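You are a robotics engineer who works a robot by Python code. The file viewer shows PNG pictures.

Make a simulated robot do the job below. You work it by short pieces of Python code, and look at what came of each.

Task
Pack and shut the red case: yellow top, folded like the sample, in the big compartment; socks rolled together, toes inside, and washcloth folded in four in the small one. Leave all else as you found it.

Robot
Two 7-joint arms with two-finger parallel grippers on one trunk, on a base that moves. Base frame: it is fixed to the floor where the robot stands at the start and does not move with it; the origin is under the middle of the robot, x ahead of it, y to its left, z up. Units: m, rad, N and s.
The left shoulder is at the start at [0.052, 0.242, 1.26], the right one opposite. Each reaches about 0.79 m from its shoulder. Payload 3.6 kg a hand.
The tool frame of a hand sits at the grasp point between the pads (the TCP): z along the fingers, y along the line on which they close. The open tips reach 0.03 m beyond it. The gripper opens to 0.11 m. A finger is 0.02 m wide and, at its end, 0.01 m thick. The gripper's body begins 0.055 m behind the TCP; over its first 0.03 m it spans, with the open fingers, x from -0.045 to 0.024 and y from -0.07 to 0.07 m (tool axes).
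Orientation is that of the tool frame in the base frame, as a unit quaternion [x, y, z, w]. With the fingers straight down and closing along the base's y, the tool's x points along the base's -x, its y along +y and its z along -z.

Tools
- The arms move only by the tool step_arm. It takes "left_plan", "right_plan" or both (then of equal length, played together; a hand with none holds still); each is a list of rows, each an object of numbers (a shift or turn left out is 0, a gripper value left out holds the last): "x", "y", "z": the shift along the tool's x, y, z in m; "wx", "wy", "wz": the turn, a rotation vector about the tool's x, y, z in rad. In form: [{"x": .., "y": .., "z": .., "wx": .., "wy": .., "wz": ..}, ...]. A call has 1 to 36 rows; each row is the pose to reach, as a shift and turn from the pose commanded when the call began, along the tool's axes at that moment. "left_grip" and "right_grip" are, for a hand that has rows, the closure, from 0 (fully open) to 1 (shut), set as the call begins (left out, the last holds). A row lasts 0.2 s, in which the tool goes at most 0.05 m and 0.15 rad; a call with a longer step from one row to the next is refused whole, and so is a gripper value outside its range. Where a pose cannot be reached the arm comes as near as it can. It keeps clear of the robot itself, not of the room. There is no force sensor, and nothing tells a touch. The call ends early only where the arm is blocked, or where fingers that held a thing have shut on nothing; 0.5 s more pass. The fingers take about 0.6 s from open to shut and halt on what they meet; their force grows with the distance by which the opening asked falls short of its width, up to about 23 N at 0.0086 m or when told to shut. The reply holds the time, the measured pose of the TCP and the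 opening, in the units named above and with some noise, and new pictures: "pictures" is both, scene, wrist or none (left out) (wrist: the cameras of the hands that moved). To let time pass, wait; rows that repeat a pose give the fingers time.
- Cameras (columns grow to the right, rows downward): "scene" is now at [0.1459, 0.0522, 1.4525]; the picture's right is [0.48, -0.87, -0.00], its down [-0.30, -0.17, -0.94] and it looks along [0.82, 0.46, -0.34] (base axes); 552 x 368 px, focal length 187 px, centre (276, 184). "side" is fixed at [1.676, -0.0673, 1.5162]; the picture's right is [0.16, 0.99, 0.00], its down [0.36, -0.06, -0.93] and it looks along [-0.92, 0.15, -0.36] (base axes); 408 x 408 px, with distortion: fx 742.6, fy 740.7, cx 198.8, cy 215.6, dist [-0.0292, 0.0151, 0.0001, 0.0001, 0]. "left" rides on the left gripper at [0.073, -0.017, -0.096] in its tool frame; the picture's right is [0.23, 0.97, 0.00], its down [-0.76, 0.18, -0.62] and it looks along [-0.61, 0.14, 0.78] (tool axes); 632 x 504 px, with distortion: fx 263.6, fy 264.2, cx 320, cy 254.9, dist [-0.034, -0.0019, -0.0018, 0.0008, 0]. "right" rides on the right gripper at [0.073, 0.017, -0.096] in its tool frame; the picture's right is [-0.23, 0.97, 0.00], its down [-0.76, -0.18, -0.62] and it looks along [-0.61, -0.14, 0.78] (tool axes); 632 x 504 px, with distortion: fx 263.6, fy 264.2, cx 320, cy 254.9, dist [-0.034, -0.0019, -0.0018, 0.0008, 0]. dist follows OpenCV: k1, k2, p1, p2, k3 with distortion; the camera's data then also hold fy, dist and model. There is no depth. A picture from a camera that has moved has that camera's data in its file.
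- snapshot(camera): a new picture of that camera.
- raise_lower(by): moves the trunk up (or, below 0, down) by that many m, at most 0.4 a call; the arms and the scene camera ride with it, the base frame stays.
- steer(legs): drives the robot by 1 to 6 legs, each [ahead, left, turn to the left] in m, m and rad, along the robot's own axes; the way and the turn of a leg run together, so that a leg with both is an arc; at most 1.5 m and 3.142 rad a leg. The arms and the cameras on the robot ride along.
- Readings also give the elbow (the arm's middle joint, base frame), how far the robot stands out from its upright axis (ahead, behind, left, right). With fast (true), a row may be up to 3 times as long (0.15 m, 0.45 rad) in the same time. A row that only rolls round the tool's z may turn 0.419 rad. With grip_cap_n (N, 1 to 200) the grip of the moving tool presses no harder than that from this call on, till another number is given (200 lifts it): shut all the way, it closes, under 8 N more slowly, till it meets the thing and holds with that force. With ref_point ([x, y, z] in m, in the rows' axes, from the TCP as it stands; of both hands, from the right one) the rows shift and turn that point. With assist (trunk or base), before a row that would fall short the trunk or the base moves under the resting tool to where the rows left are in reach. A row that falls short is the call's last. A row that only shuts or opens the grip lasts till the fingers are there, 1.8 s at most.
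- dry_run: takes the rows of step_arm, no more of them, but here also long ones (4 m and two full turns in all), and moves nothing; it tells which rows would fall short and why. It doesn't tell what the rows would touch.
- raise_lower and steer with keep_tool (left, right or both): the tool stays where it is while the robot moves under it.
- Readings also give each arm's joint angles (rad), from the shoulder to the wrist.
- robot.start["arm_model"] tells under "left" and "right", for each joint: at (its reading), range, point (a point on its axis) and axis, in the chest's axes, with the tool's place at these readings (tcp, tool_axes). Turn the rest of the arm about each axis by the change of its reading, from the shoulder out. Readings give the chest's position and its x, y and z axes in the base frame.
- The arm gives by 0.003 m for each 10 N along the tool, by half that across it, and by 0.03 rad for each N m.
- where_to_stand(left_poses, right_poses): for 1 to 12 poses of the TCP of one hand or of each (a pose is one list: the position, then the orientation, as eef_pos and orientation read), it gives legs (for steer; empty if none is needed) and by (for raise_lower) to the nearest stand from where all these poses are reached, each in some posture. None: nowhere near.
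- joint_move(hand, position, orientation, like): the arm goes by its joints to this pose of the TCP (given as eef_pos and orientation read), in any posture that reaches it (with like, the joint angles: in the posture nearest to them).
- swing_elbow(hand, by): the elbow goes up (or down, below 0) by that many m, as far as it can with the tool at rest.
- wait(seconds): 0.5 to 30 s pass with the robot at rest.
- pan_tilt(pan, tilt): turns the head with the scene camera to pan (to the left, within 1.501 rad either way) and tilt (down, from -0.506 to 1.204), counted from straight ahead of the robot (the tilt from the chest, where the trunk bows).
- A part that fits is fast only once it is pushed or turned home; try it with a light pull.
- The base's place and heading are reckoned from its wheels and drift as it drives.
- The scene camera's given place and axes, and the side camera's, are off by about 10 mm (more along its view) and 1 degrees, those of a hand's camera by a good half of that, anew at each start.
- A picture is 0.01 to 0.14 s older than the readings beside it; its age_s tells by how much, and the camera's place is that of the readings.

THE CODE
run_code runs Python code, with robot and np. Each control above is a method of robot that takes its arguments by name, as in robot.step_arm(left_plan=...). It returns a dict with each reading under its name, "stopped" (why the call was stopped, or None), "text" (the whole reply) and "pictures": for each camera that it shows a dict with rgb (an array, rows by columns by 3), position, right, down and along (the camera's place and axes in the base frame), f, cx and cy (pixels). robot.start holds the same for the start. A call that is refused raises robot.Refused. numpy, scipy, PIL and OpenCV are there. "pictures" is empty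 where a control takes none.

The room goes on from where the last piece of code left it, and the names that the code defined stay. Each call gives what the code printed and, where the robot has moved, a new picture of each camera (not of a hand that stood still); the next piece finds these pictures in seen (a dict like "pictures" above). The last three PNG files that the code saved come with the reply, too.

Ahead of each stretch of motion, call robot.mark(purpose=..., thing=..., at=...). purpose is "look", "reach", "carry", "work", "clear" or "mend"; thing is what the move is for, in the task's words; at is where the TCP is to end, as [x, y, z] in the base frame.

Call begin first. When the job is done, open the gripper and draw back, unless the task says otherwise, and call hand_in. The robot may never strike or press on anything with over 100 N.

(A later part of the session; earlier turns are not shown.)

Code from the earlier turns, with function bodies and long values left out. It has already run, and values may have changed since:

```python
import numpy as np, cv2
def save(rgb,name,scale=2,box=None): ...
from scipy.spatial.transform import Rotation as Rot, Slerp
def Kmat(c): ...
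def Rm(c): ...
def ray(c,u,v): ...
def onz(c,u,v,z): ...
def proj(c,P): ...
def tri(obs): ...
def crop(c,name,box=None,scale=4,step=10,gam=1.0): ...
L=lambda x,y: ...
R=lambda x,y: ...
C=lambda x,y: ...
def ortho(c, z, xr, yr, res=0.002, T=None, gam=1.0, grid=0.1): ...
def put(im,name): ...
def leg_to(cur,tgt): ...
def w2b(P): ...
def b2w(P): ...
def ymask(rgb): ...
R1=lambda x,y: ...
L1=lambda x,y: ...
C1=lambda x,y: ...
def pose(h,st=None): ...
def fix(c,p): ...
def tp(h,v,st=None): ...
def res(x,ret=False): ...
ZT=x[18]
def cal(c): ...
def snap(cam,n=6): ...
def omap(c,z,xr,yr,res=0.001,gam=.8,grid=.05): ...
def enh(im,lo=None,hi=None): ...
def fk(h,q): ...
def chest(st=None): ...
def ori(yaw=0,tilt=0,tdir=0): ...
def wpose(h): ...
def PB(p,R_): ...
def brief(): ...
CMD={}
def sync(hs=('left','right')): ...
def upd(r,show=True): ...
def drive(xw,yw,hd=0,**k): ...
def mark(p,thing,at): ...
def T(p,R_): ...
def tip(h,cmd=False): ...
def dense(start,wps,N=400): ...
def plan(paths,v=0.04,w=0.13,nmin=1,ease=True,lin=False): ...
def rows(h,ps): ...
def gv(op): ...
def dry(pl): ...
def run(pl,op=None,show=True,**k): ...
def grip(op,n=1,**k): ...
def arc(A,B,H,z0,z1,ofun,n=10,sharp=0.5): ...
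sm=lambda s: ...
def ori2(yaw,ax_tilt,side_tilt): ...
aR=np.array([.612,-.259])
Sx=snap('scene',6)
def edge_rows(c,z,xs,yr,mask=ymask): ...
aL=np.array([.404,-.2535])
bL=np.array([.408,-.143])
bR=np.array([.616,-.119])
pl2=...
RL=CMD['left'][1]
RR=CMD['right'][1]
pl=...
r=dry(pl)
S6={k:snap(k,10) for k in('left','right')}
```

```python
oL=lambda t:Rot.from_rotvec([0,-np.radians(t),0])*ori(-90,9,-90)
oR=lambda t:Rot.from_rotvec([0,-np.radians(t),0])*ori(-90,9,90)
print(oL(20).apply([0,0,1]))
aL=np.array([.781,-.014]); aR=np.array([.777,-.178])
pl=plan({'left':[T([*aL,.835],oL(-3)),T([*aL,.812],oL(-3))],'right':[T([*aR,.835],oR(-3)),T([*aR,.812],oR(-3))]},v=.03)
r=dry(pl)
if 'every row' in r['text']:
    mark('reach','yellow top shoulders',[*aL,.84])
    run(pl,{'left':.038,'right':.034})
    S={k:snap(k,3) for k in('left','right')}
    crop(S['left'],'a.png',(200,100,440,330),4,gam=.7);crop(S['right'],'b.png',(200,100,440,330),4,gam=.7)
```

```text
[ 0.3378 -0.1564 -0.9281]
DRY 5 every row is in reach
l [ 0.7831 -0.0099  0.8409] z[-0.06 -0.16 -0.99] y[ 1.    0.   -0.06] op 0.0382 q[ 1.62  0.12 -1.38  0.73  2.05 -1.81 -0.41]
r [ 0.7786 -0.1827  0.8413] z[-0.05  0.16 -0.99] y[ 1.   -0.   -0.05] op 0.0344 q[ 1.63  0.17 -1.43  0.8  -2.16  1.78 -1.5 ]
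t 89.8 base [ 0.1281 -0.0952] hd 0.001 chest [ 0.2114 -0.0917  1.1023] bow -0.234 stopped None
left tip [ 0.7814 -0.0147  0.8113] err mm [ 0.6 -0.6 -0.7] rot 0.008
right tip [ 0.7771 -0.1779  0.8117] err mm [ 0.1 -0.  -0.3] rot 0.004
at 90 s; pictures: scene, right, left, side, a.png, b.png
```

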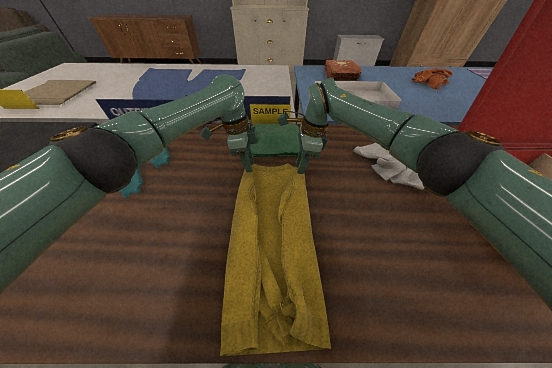

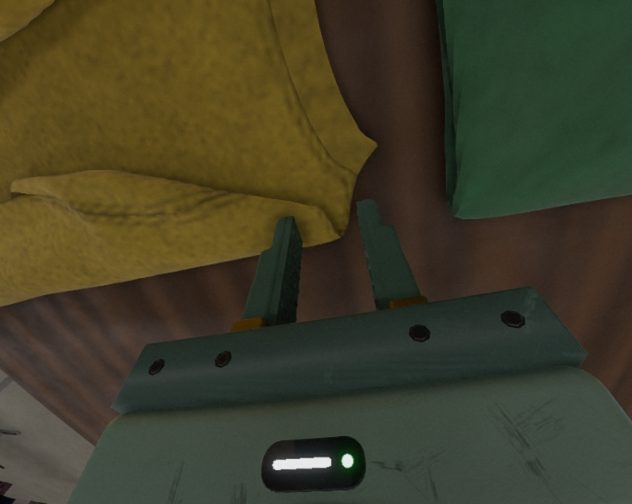

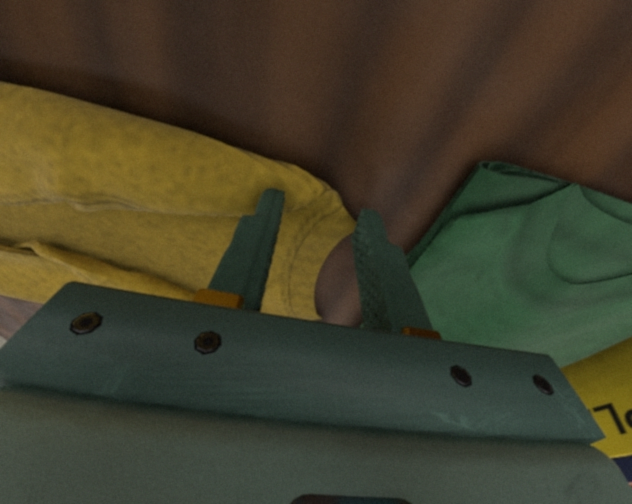

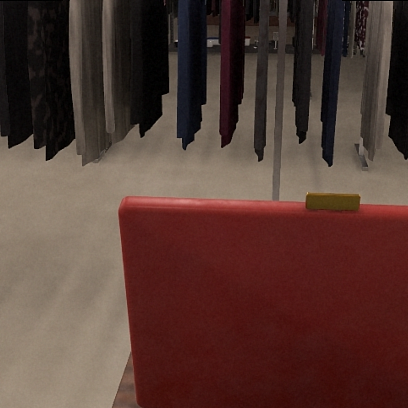

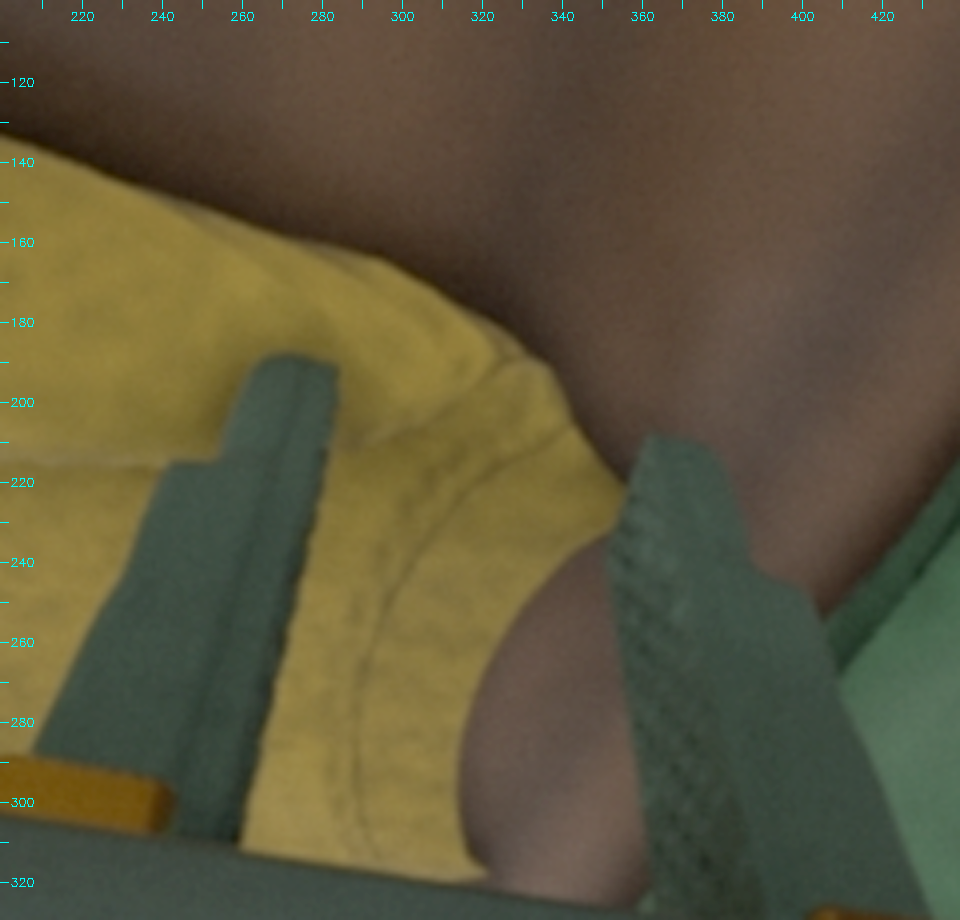

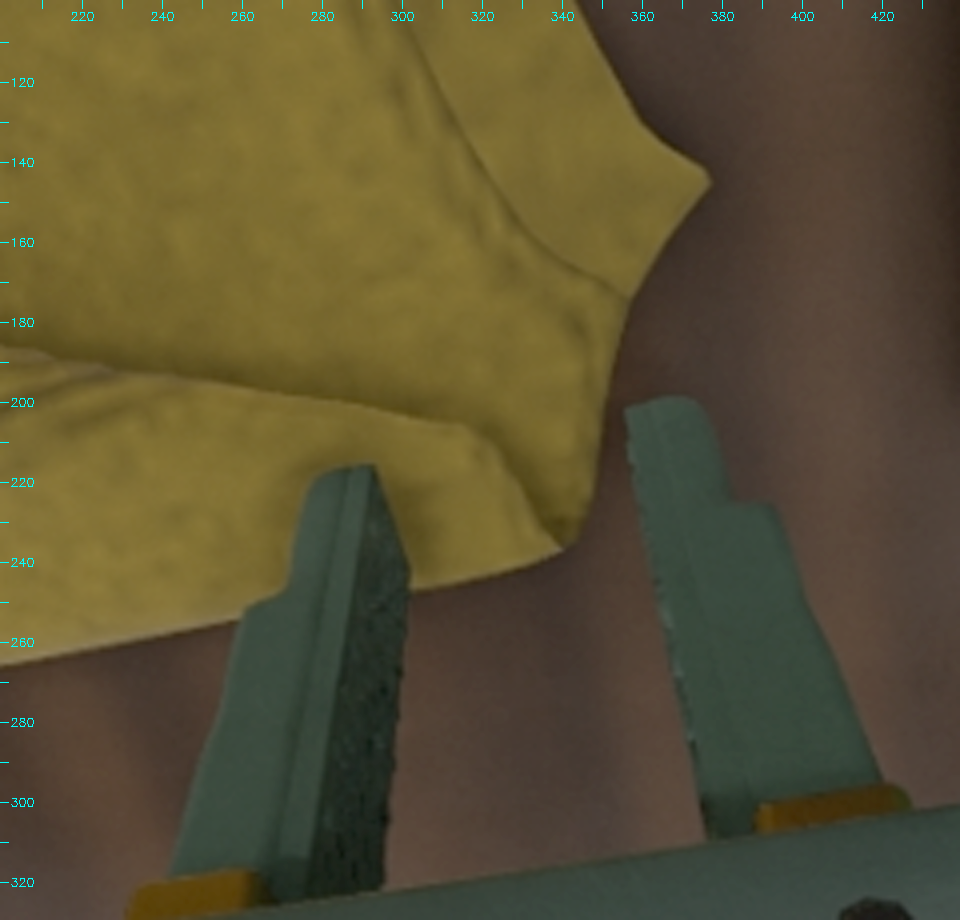

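```python
aL=np.array([.780,-.010]); aR=np.array([.776,-.178])
mark('work','yellow top shoulders',[*aL,.83])
run(plan({'left':[T([*aL,.799],oL(-3))],'right':[T([*aR,.7995],oR(-3))]},v=.007))
grip({'left':0,'right':0},2)
S={k:snap(k,3) for k in('left','right')}
crop(S['left'],'a.png',(200,100,440,330),4,gam=.7);crop(S['right'],'b.png',(200,100,440,330),4,gam=.7)
```

```text
l [ 0.7817 -0.0058  0.8312] z[-0.06 -0.16 -0.99] y[ 1.    0.   -0.06] op 0.0380 q[ 1.6   0.13 -1.38  0.73  2.04 -1.79 -0.43]
r [ 0.7782 -0.1833  0.8336] z[-0.05  0.16 -0.99] y[ 1.   -0.   -0.05] op 0.0342 q[ 1.61  0.17 -1.43  0.8  -2.16  1.76 -1.5 ]
t 90.5 base [ 0.1281 -0.0953] hd 0.001 chest [ 0.2102 -0.0916  1.1027] bow -0.233 stopped None
left tip [ 0.7801 -0.0107  0.8016] err mm [ 0.2 -0.5  2.6] rot 0.009
right tip [ 0.7767 -0.1785  0.804 ] err mm [ 0.6 -0.6  4.5] rot 0.007
l [ 0.7806 -0.0066  0.8326] z[-0.05 -0.16 -0.99] y[ 1.    0.   -0.05] op 0.0034 q[ 1.6   0.13 -1.38  0.74  2.03 -1.78 -0.42]
r [ 0.7759 -0.1827  0.8345] z[-0.05  0.16 -0.99] y[ 1.   -0.   -0.05] op 0.0036 q[ 1.62  0.17 -1.44  0.8  -2.17  1.77 -1.5 ]
t 91.3 base [ 0.128  -0.0952] hd 0.001 chest [ 0.2095 -0.0914  1.1025] bow -0.232 stopped None
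left tip [ 0.7791 -0.0113  0.803 ] err mm [-0.9 -1.3  4. ] rot 0.003
right tip [ 0.7743 -0.178   0.8049] err mm [-1.6  0.   5.4] rot 0.002
at 91 s; pictures: scene, right, left, side, a.png, b.png
```

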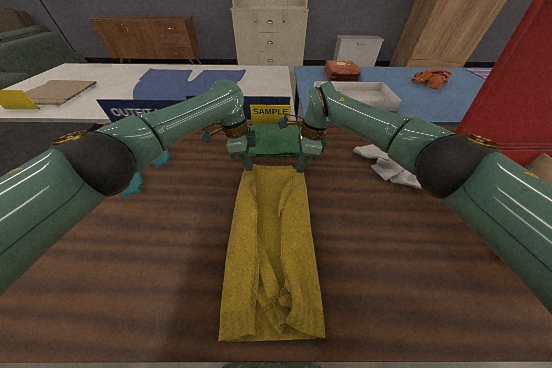

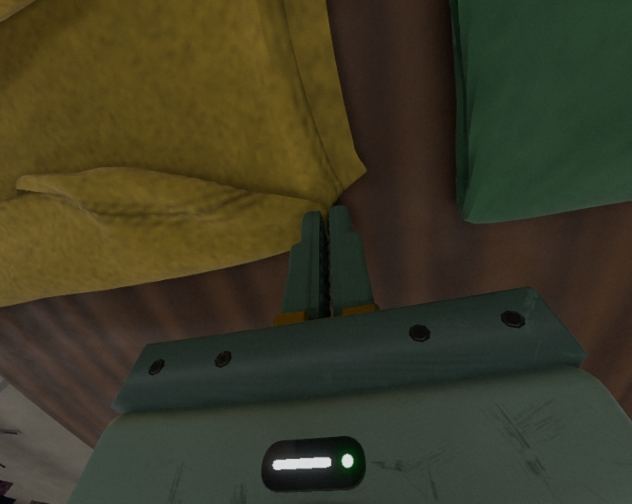

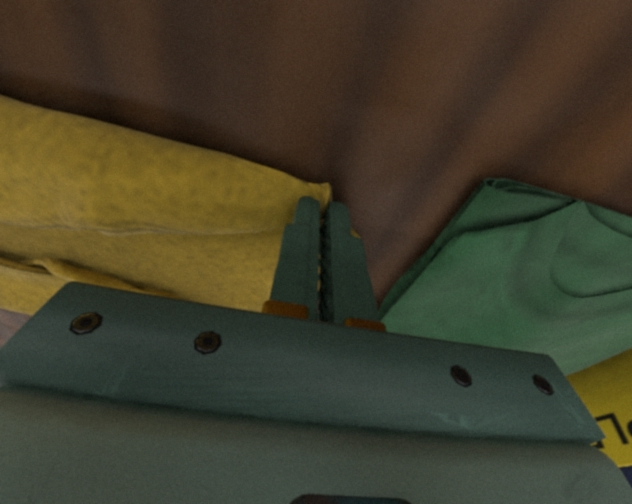

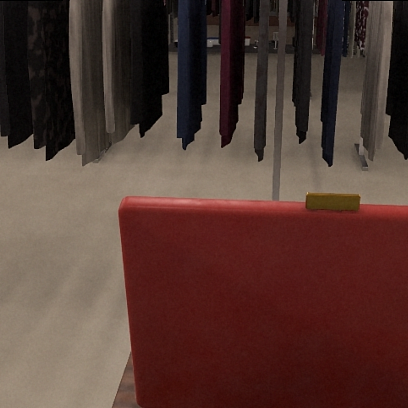

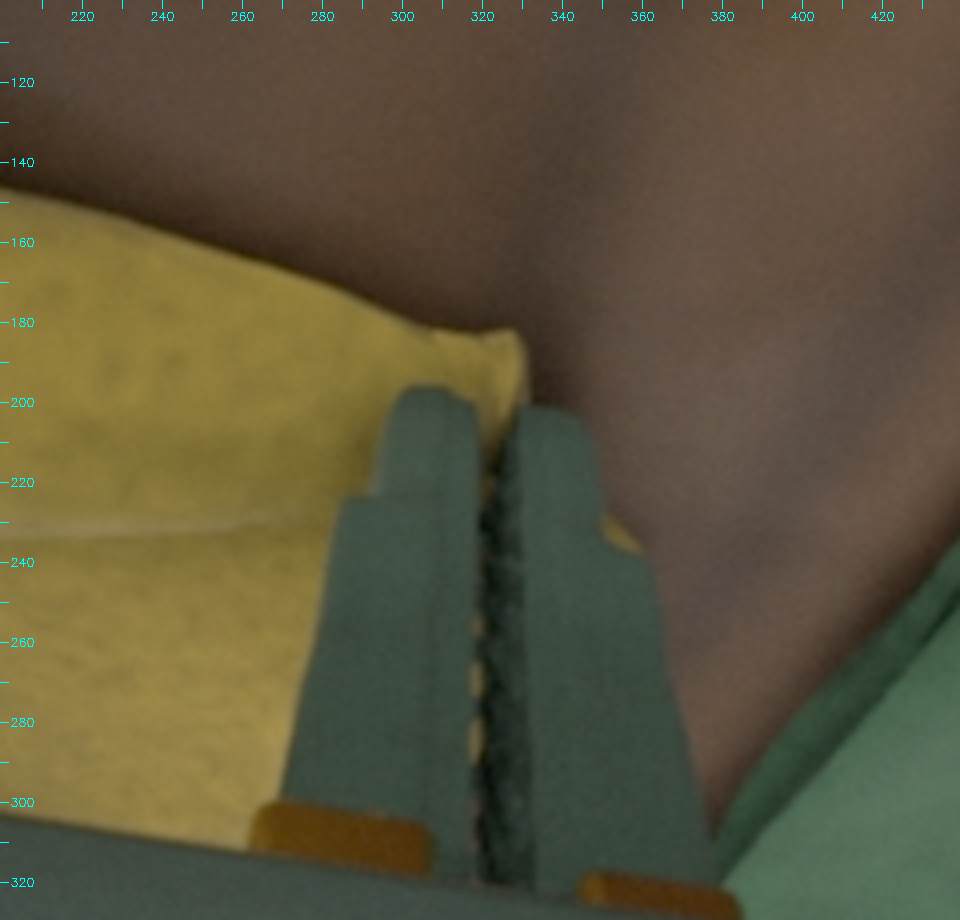

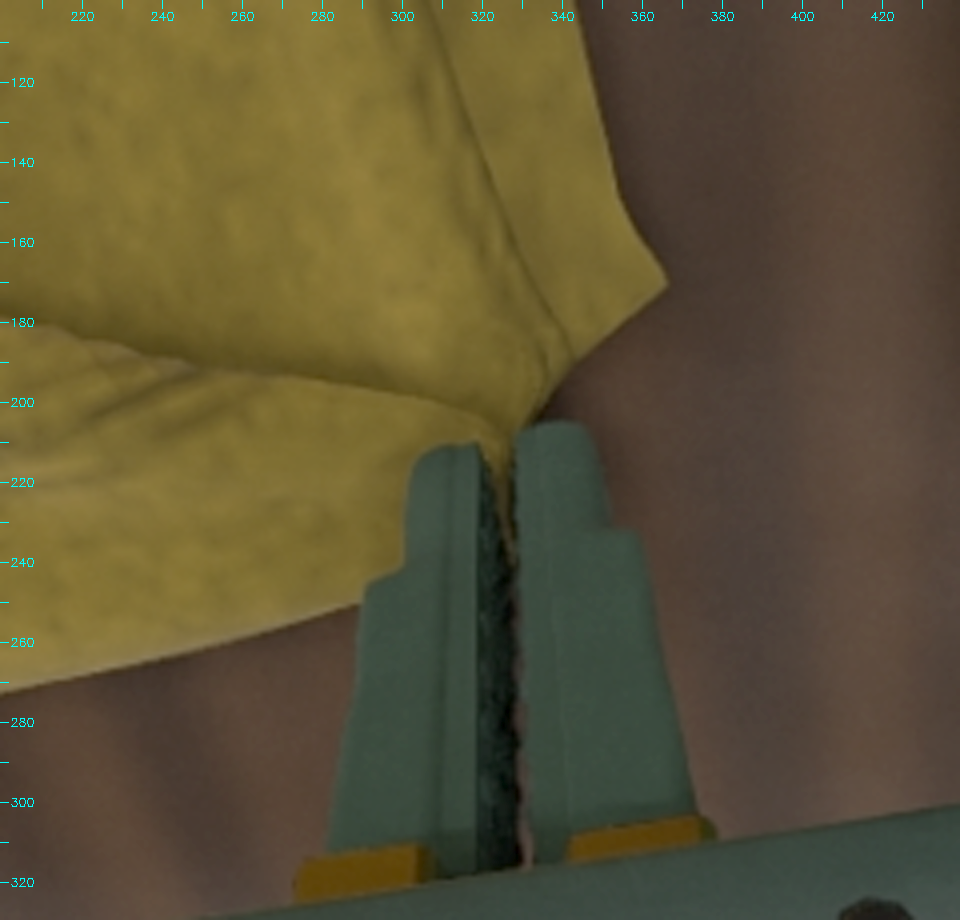

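```python
Sx=snap('scene',4)
print('hem',b2w(onz(cal(Sx),219,341,ZT+.004)),b2w(onz(cal(Sx),325,338,ZT+.004)))
def both(xs,zs,ts,yL=-.011,yR=-.177,dR=-.004):
    return {'left':[T([x_,yL,z_],oL(t)) for x_,z_,t in zip(xs,zs,ts)],'right':[T([x_+dR,yR,z_],oR(t)) for x_,z_,t in zip(xs,zs,ts)]}
pl=plan(both([.765,.72,.655],[.835,.90,.945],[0,5,12]),v=.028)
r=dry(pl)
if 'every row' in r['text']:
    mark('work','yellow top half fold',[.40,-.011,.86])
    run(pl)
```

```text
hem [ 0.3507 -0.0054  0.8031] [ 0.3548 -0.188   0.8031]
DRY 9 every row is in reach
l [ 0.6497 -0.0063  0.9739] z[ 0.2  -0.16 -0.97] y[0.98 0.   0.2 ] op 0.0029 q[ 1.87  0.56 -1.45  1.86  2.07 -1.8   0.29]
r [ 0.6456 -0.1812  0.9745] z[ 0.2   0.16 -0.97] y[ 0.98 -0.    0.21] op 0.0029 q[ 1.77  0.56 -1.33  1.88 -2.32  1.93 -0.91]
t 93.7 base [ 0.1281 -0.0953] hd 0.001 chest [ 0.2113 -0.0916  1.1028] bow -0.234 stopped None
left tip [ 0.6557 -0.011   0.9449] err mm [ 0.9  0.  -0.1] rot 0.007
right tip [ 0.6517 -0.1765  0.9455] err mm [0.7 0.5 0.5] rot 0.003
at 94 s; pictures: scene, right, left, side
```

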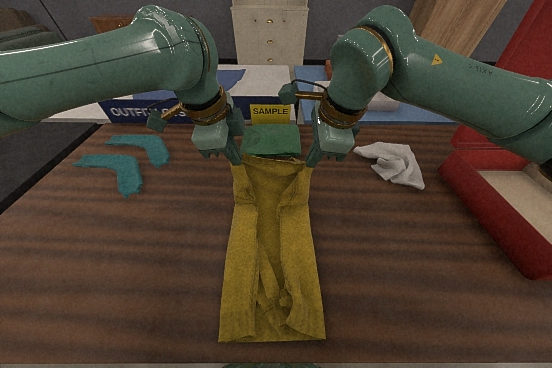

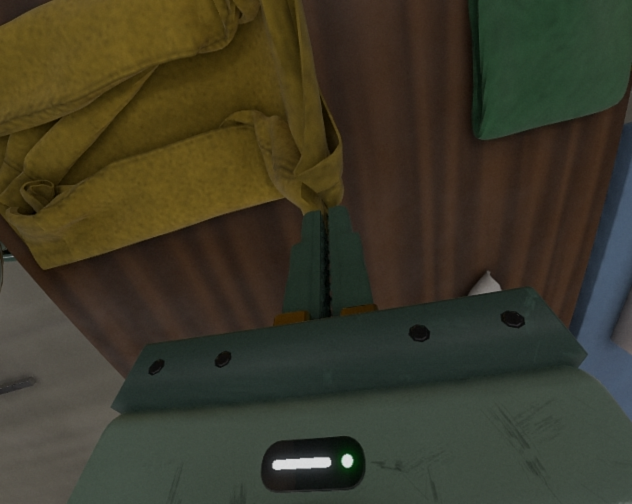

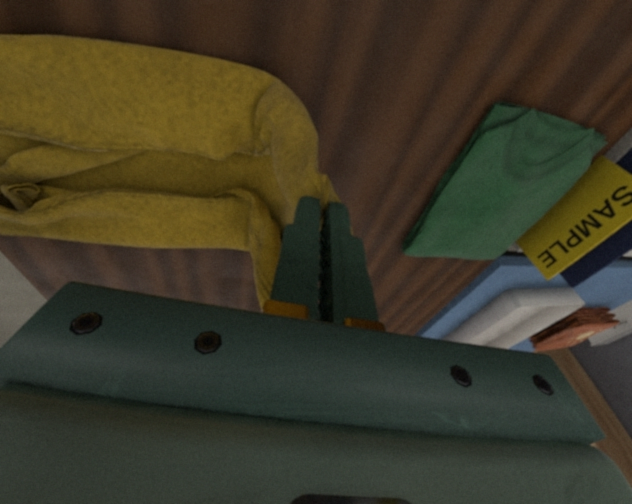

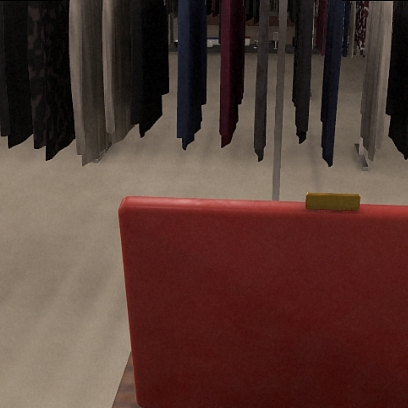

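```python
r=upd(robot.steer(legs=[[-0.145,0,0]])); sync()
pl=plan(both([.46,.415,.397],[.915,.86,.835],[24,36,42],yL=-.012,yR=-.179,dR=0.0),v=.026)
r=dry(pl)
if 'every row' in r['text']:
    run(pl)
    S={k:snap(k,4) for k in('left','right','scene')}
    crop(S['scene'],'a.png',(190,150,370,300),6,gam=.8)
```

```text
l [ 0.5012 -0.0068  0.9747] z[ 0.21 -0.16 -0.97] y[0.98 0.   0.21] op 0.0029 q[ 1.87  0.56 -1.45  1.87  2.07 -1.8   0.29]
r [ 0.4967 -0.1814  0.9746] z[ 0.21  0.16 -0.97] y[ 0.98 -0.    0.21] op 0.0029 q[ 1.77  0.56 -1.33  1.89 -2.32  1.93 -0.9 ]
t 96.6 base [-0.0218 -0.0917] hd 0.001 chest [ 0.0629 -0.0911  1.1027] bow -0.233 stopped None
DRY 8 left hand would fall short: row 7, 8 (row 7: joint 4 at its end (1 is at the shoulder); short by 0.008 m and 0.017 rad; the last pose is in reach with the trunk moved by 0.05 m; with assist the robot looks for a place from which the rows are in reach)
right hand would fall short: row 7, 8 (row 7: joint 4, 5 at its end (1 is at the shoulder); short by 0.019 m and 0.052 rad; the last pose is in reach with the trunk moved by 0.05 m; with assist the robot looks for a place from which the rows are in reach)
at 97 s; pictures: scene, right, left, side
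```

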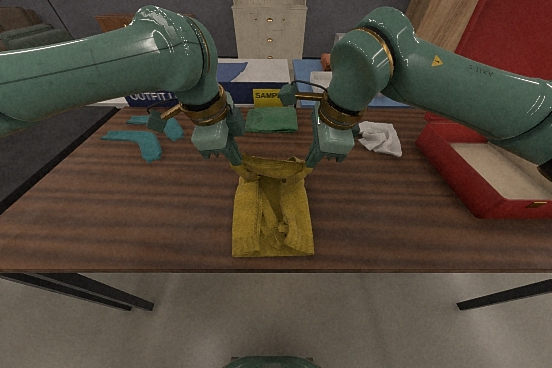

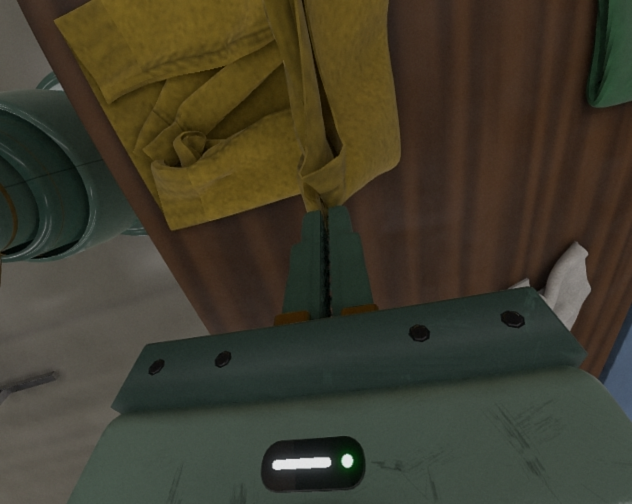

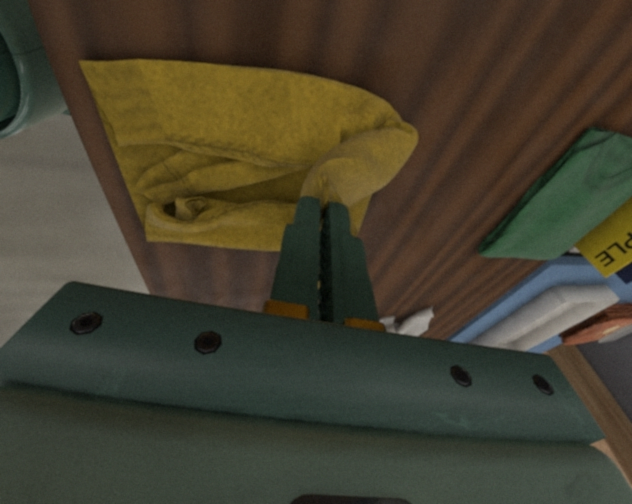

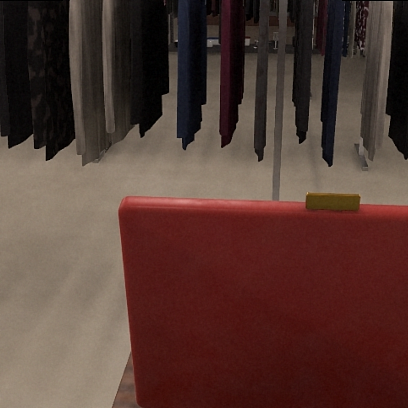

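```python
for tl in(36,33,30,26):
    pl=plan(both([.46,.415,.396],[.915,.86,.835],[22,tl-4,tl],yL=-.012,yR=-.179,dR=0.0),v=.026)
    r=dry(pl)
    if 'every row' in r['text']:
        run(pl)
        S={k:snap(k,4) for k in('left','right','scene')}
        crop(S['scene'],'a.png',(190,150,370,300),6,gam=.8)
        break
```

```text
DRY 8 right hand would fall short: row 8 (row 8: joint 4, 5 at its end (1 is at the shoulder); short by 0.008 m and 0.017 rad; the last pose is in reach with the trunk moved by 0.05 m; with assist the robot looks for a place from which the rows are in reach)
DRY 8 every row is in reach
l [ 0.3801 -0.0071  0.8602] z[ 0.53 -0.15 -0.83] y[ 0.84 -0.    0.54] op 0.0029 q[ 1.61  0.6  -1.76  2.49  1.26 -1.91  0.93]
r [ 0.3798 -0.1834  0.8598] z[ 0.54  0.16 -0.83] y[0.84 0.   0.54] op 0.0029 q[ 2.18  0.38 -2.3   2.51 -2.87  1.4   0.38]
t 104.1 base [-0.0218 -0.0917] hd 0.001 chest [ 0.0632 -0.0908  1.1041] bow -0.232 stopped None
left tip [ 0.3961 -0.0117  0.8352] err mm [0.2 0.2 0.3] rot 0.007
right tip [ 0.3959 -0.1786  0.8349] err mm [-0.1  0.3 -0.1] rot 0.003
at 107 s; pictures: scene, right, left, side, a.png
```

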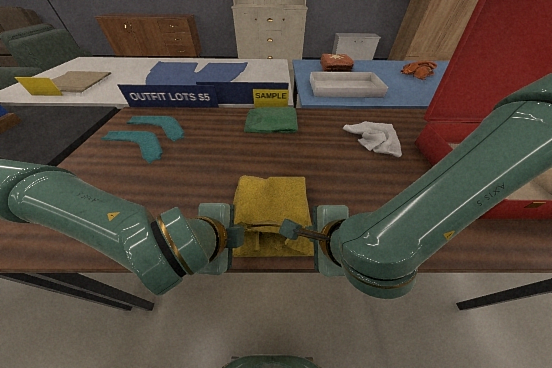

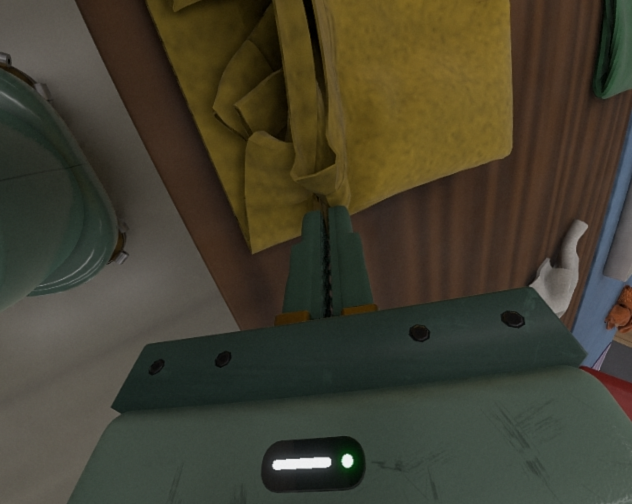

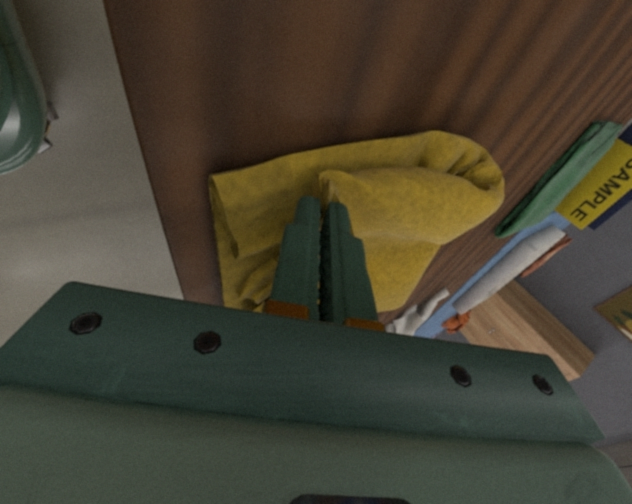

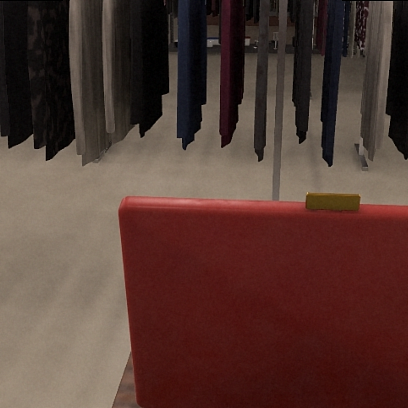

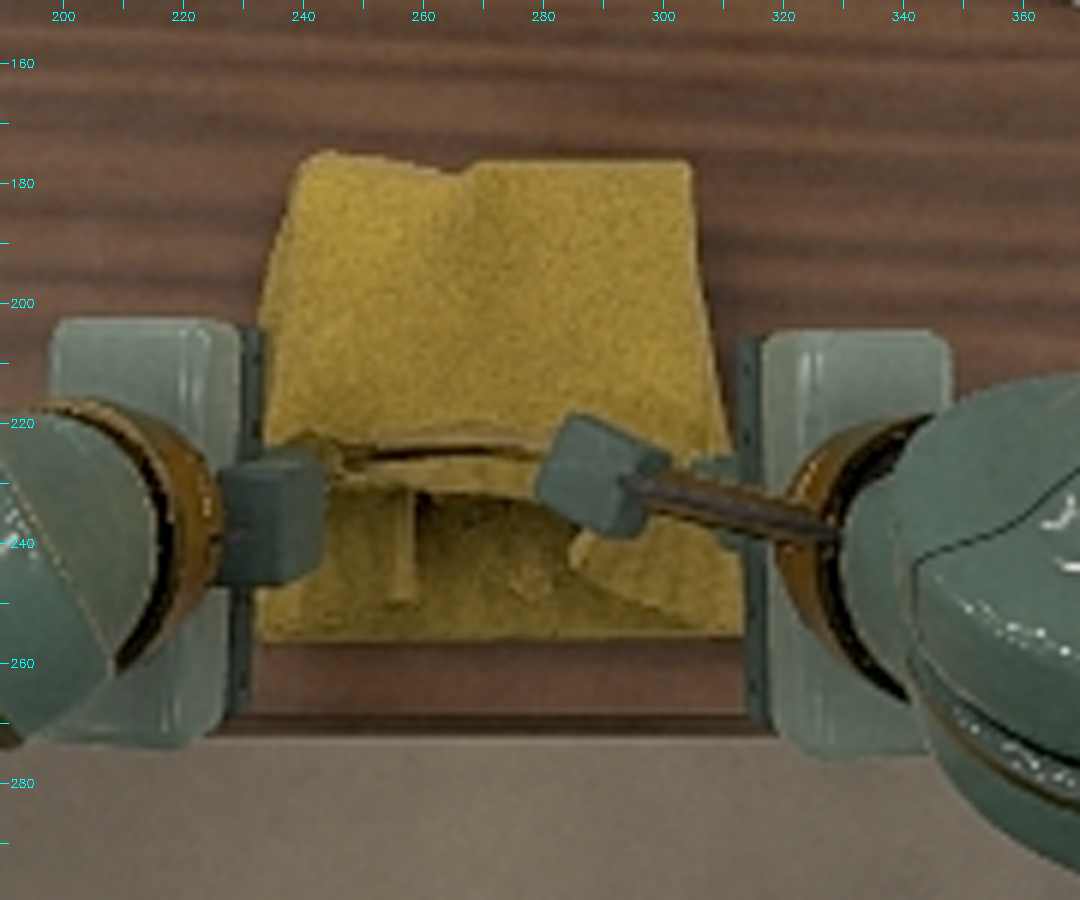

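```python
mark('clear','yellow top half fold',[.42,.03,.92])
grip({'left':.013,'right':.013},1,show=False)
pl=plan({'left':[T([.378,-.012,.838],oL(27)),T([.365,-.005,.865],oL(20)),T([.43,.04,.91],oL(8))],
         'right':[T([.378,-.179,.838],oR(27)),T([.365,-.186,.865],oR(20)),T([.45,-.24,.91],oR(8))]},v=.03)
r=dry(pl)
if 'every row' in r['text']:
    run(pl)
    S={k:snap(k,6) for k in('left','right','scene')}
    crop(S['scene'],'a.png',(210,160,340,280),8,gam=.8)
    put(np.hstack([omap(S['left'],ZT+.025,(0.31,.63),(-0.22,0.05),0.0004,grid=.02),omap(S['right'],ZT+.025,(0.31,.63),(-0.22,0.05),0.0004,grid=.02)]),'b.png')
```

```text
DRY 7 right hand would fall short: row 2 (row 2: joint 4 at its end (1 is at the shoulder); short by 0.025 m and 0.122 rad; another posture of the arm reaches the last pose; with assist the robot looks for a place from which the rows are in reach)
at 109 s; pictures: scene, right, left, side
```

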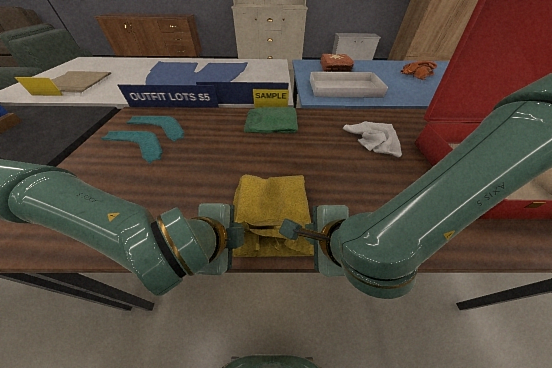

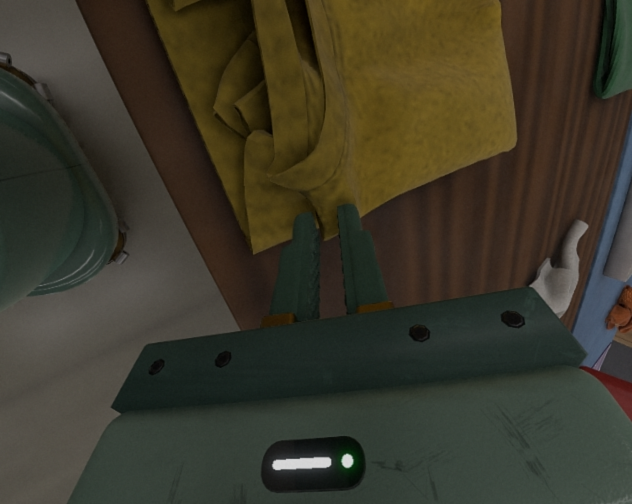

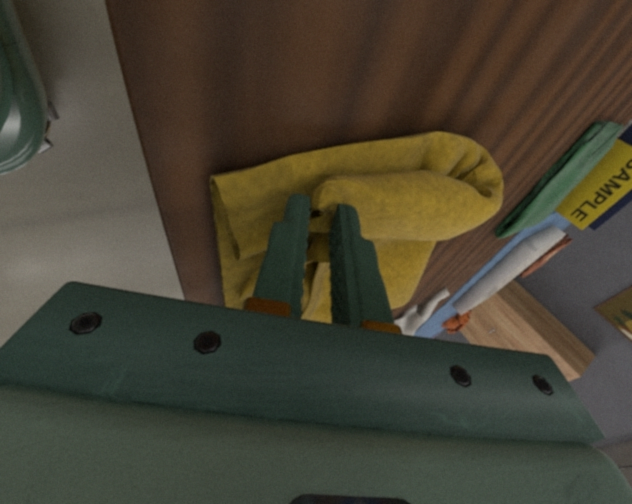

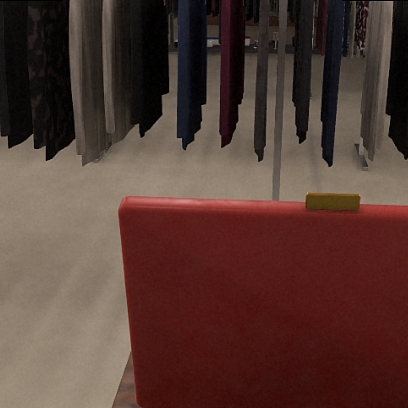

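```python
pl=plan({'left':[T([.392,-.011,.855],oL(26)),T([.45,.02,.90],oL(14)),T([.56,.03,.90],oL(5))],
         'right':[T([.392,-.18,.855],oR(26)),T([.45,-.21,.90],oR(14)),T([.56,-.22,.90],oR(5))]},v=.035)
r=dry(pl)
if 'every row' in r['text']:
    mark('reach','yellow top folded edge',[.56,.03,.93])
    run(pl)
    S={k:snap(k,6) for k in('left','right','scene')}
    crop(S['scene'],'a.png',(210,160,340,280),8,gam=.8)
    put(np.hstack([omap(S['left'],ZT+.025,(0.31,.63),(-0.22,0.05),0.0004,grid=.02),omap(S['right'],ZT+.025,(0.31,.63),(-0.22,0.05),0.0004,grid=.02)]),'b.png')
```

```text
DRY 8 every row is in reach
l [0.5577 0.0352 0.929 ] z[ 0.09 -0.16 -0.98] y[1.   0.   0.09] op 0.0130 q[ 1.77  0.56 -1.47  1.57  2.1  -1.77 -0.02]
r [ 0.5573 -0.2245  0.9299] z[ 0.09  0.16 -0.98] y[1.   0.   0.09] op 0.0130 q[ 2.21  0.49 -2.12  1.57 -1.51  1.25 -1.02]
t 115.2 base [-0.0219 -0.0916] hd 0.001 chest [ 0.0633 -0.0908  1.1041] bow -0.232 stopped None
left tip [0.5603 0.0305 0.8995] err mm [ 0.2  0.5 -0.5] rot 0.002
right tip [ 0.5599 -0.2198  0.9004] err mm [-0.1  0.2  0.4] rot 0.001
at 115 s; pictures: scene, right, left, side, a.png, b.png
```

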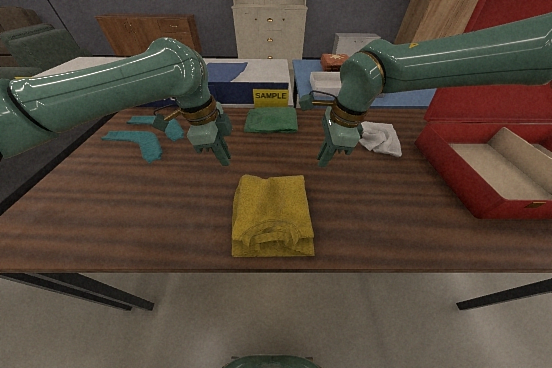

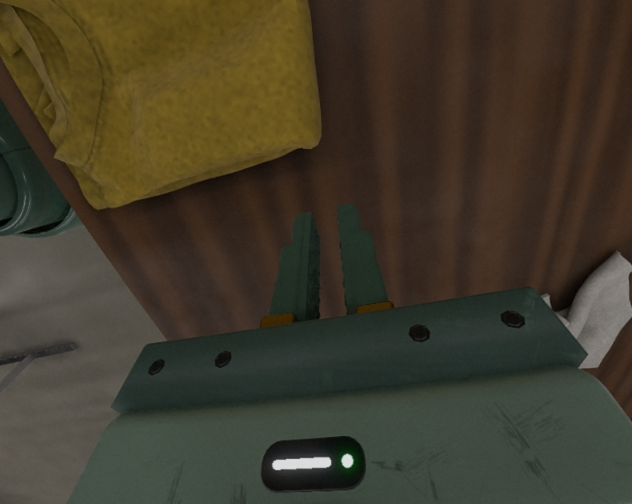

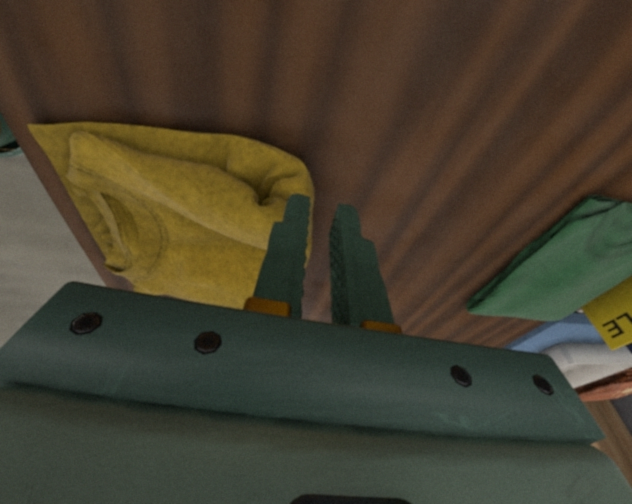

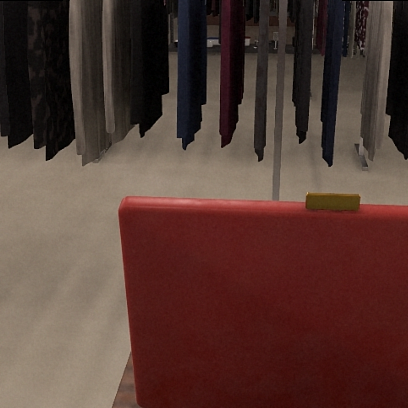

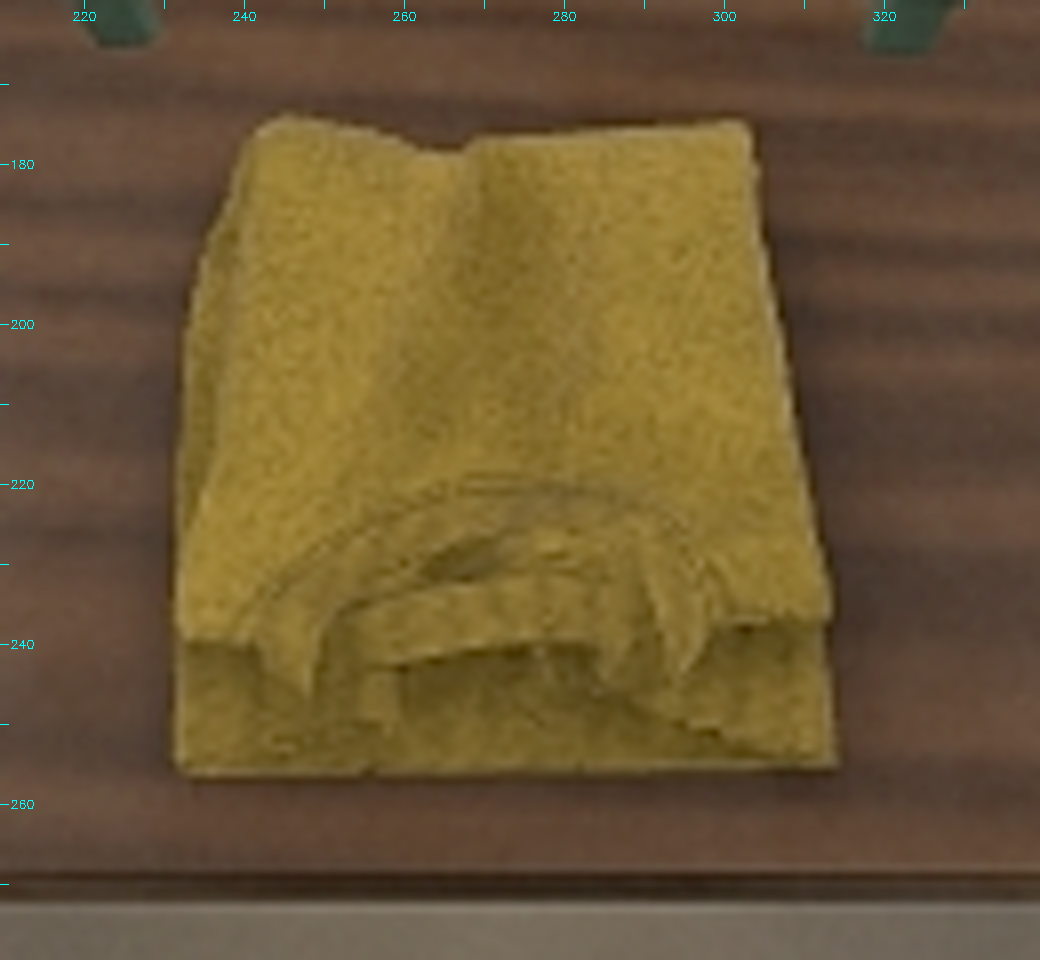

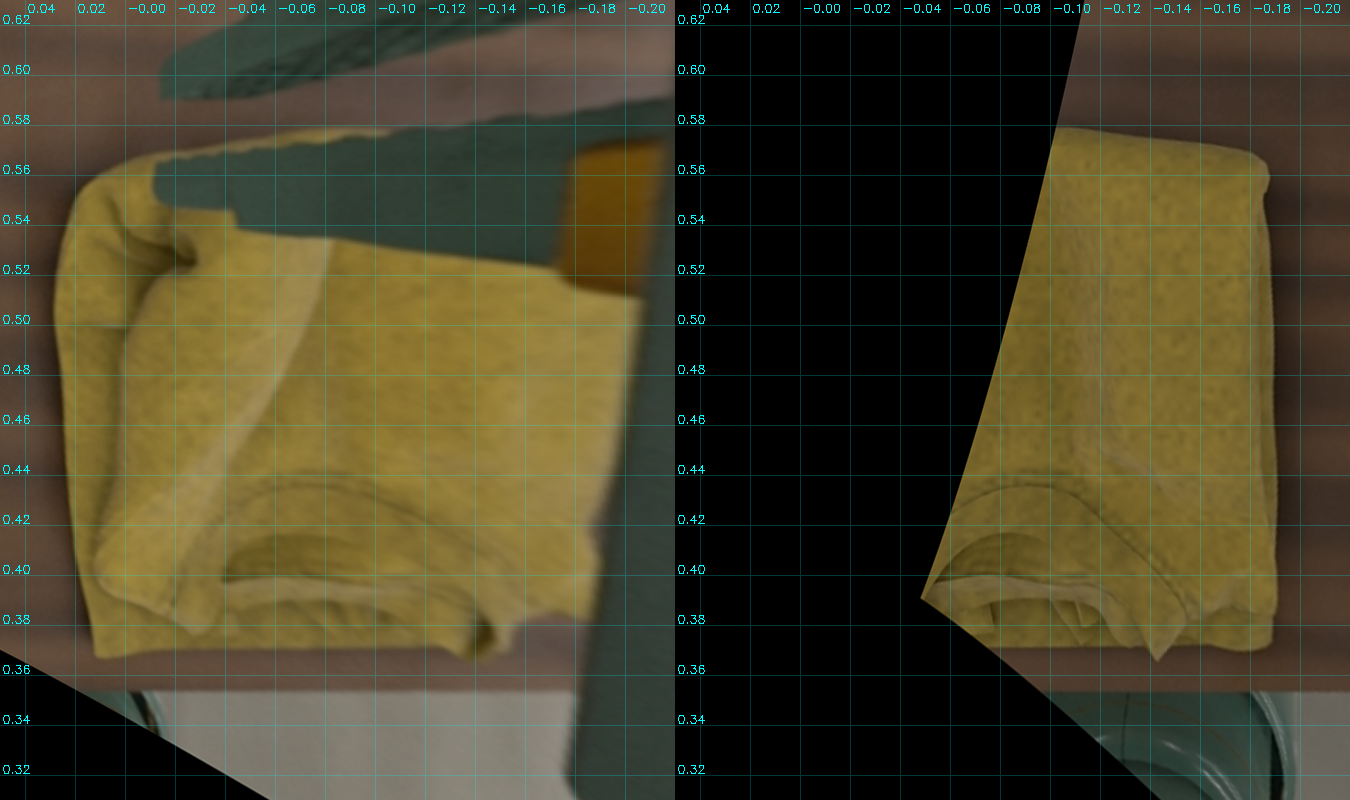

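```python
aL=np.array([.565,-.020]); aR=np.array([.567,-.168])
pl=plan({'left':[T([aL[0],-.012,.862],oL(-2)),T([*aL,.83],oL(-4)),T([*aL,.801],oL(-4))],'right':[T([aR[0],-.176,.862],oR(-2)),T([*aR,.83],oR(-4)),T([*aR,.802],oR(-4))]},v=.02)
r=dry(pl)
if 'every row' in r['text']:
    mark('reach','yellow top folded edge',[*aL,.83])
    run(pl,{'left':.056,'right':.052})
    S={k:snap(k,3) for k in('left','right')}
    crop(S['left'],'a.png',(170,100,470,330),3.4,gam=.7);crop(S['right'],'b.png',(170,100,470,330),3.4,gam=.7)
```

```text
DRY 8 every row is in reach
l [ 0.5667 -0.0156  0.8382] z[-0.08 -0.16 -0.98] y[ 1.   -0.   -0.08] op 0.0561 q[ 1.61  0.33 -1.5   1.23  2.09 -1.74 -0.15]
r [ 0.5689 -0.1727  0.8394] z[-0.07  0.16 -0.98] y[ 1.   -0.   -0.08] op 0.0521 q[ 1.95  0.26 -2.1   1.22 -1.43  1.3  -1.14]
t 117.2 base [-0.0218 -0.0917] hd 0.001 chest [ 0.0606 -0.0909  1.1051] bow -0.229 stopped None
left tip [ 0.5643 -0.0204  0.8087] err mm [-0.4 -0.3  7.6] rot 0.010
right tip [ 0.5667 -0.1679  0.8099] err mm [-0.2  0.   7.8] rot 0.006
at 119 s; pictures: scene, right, left, side, a.png, b.png
```

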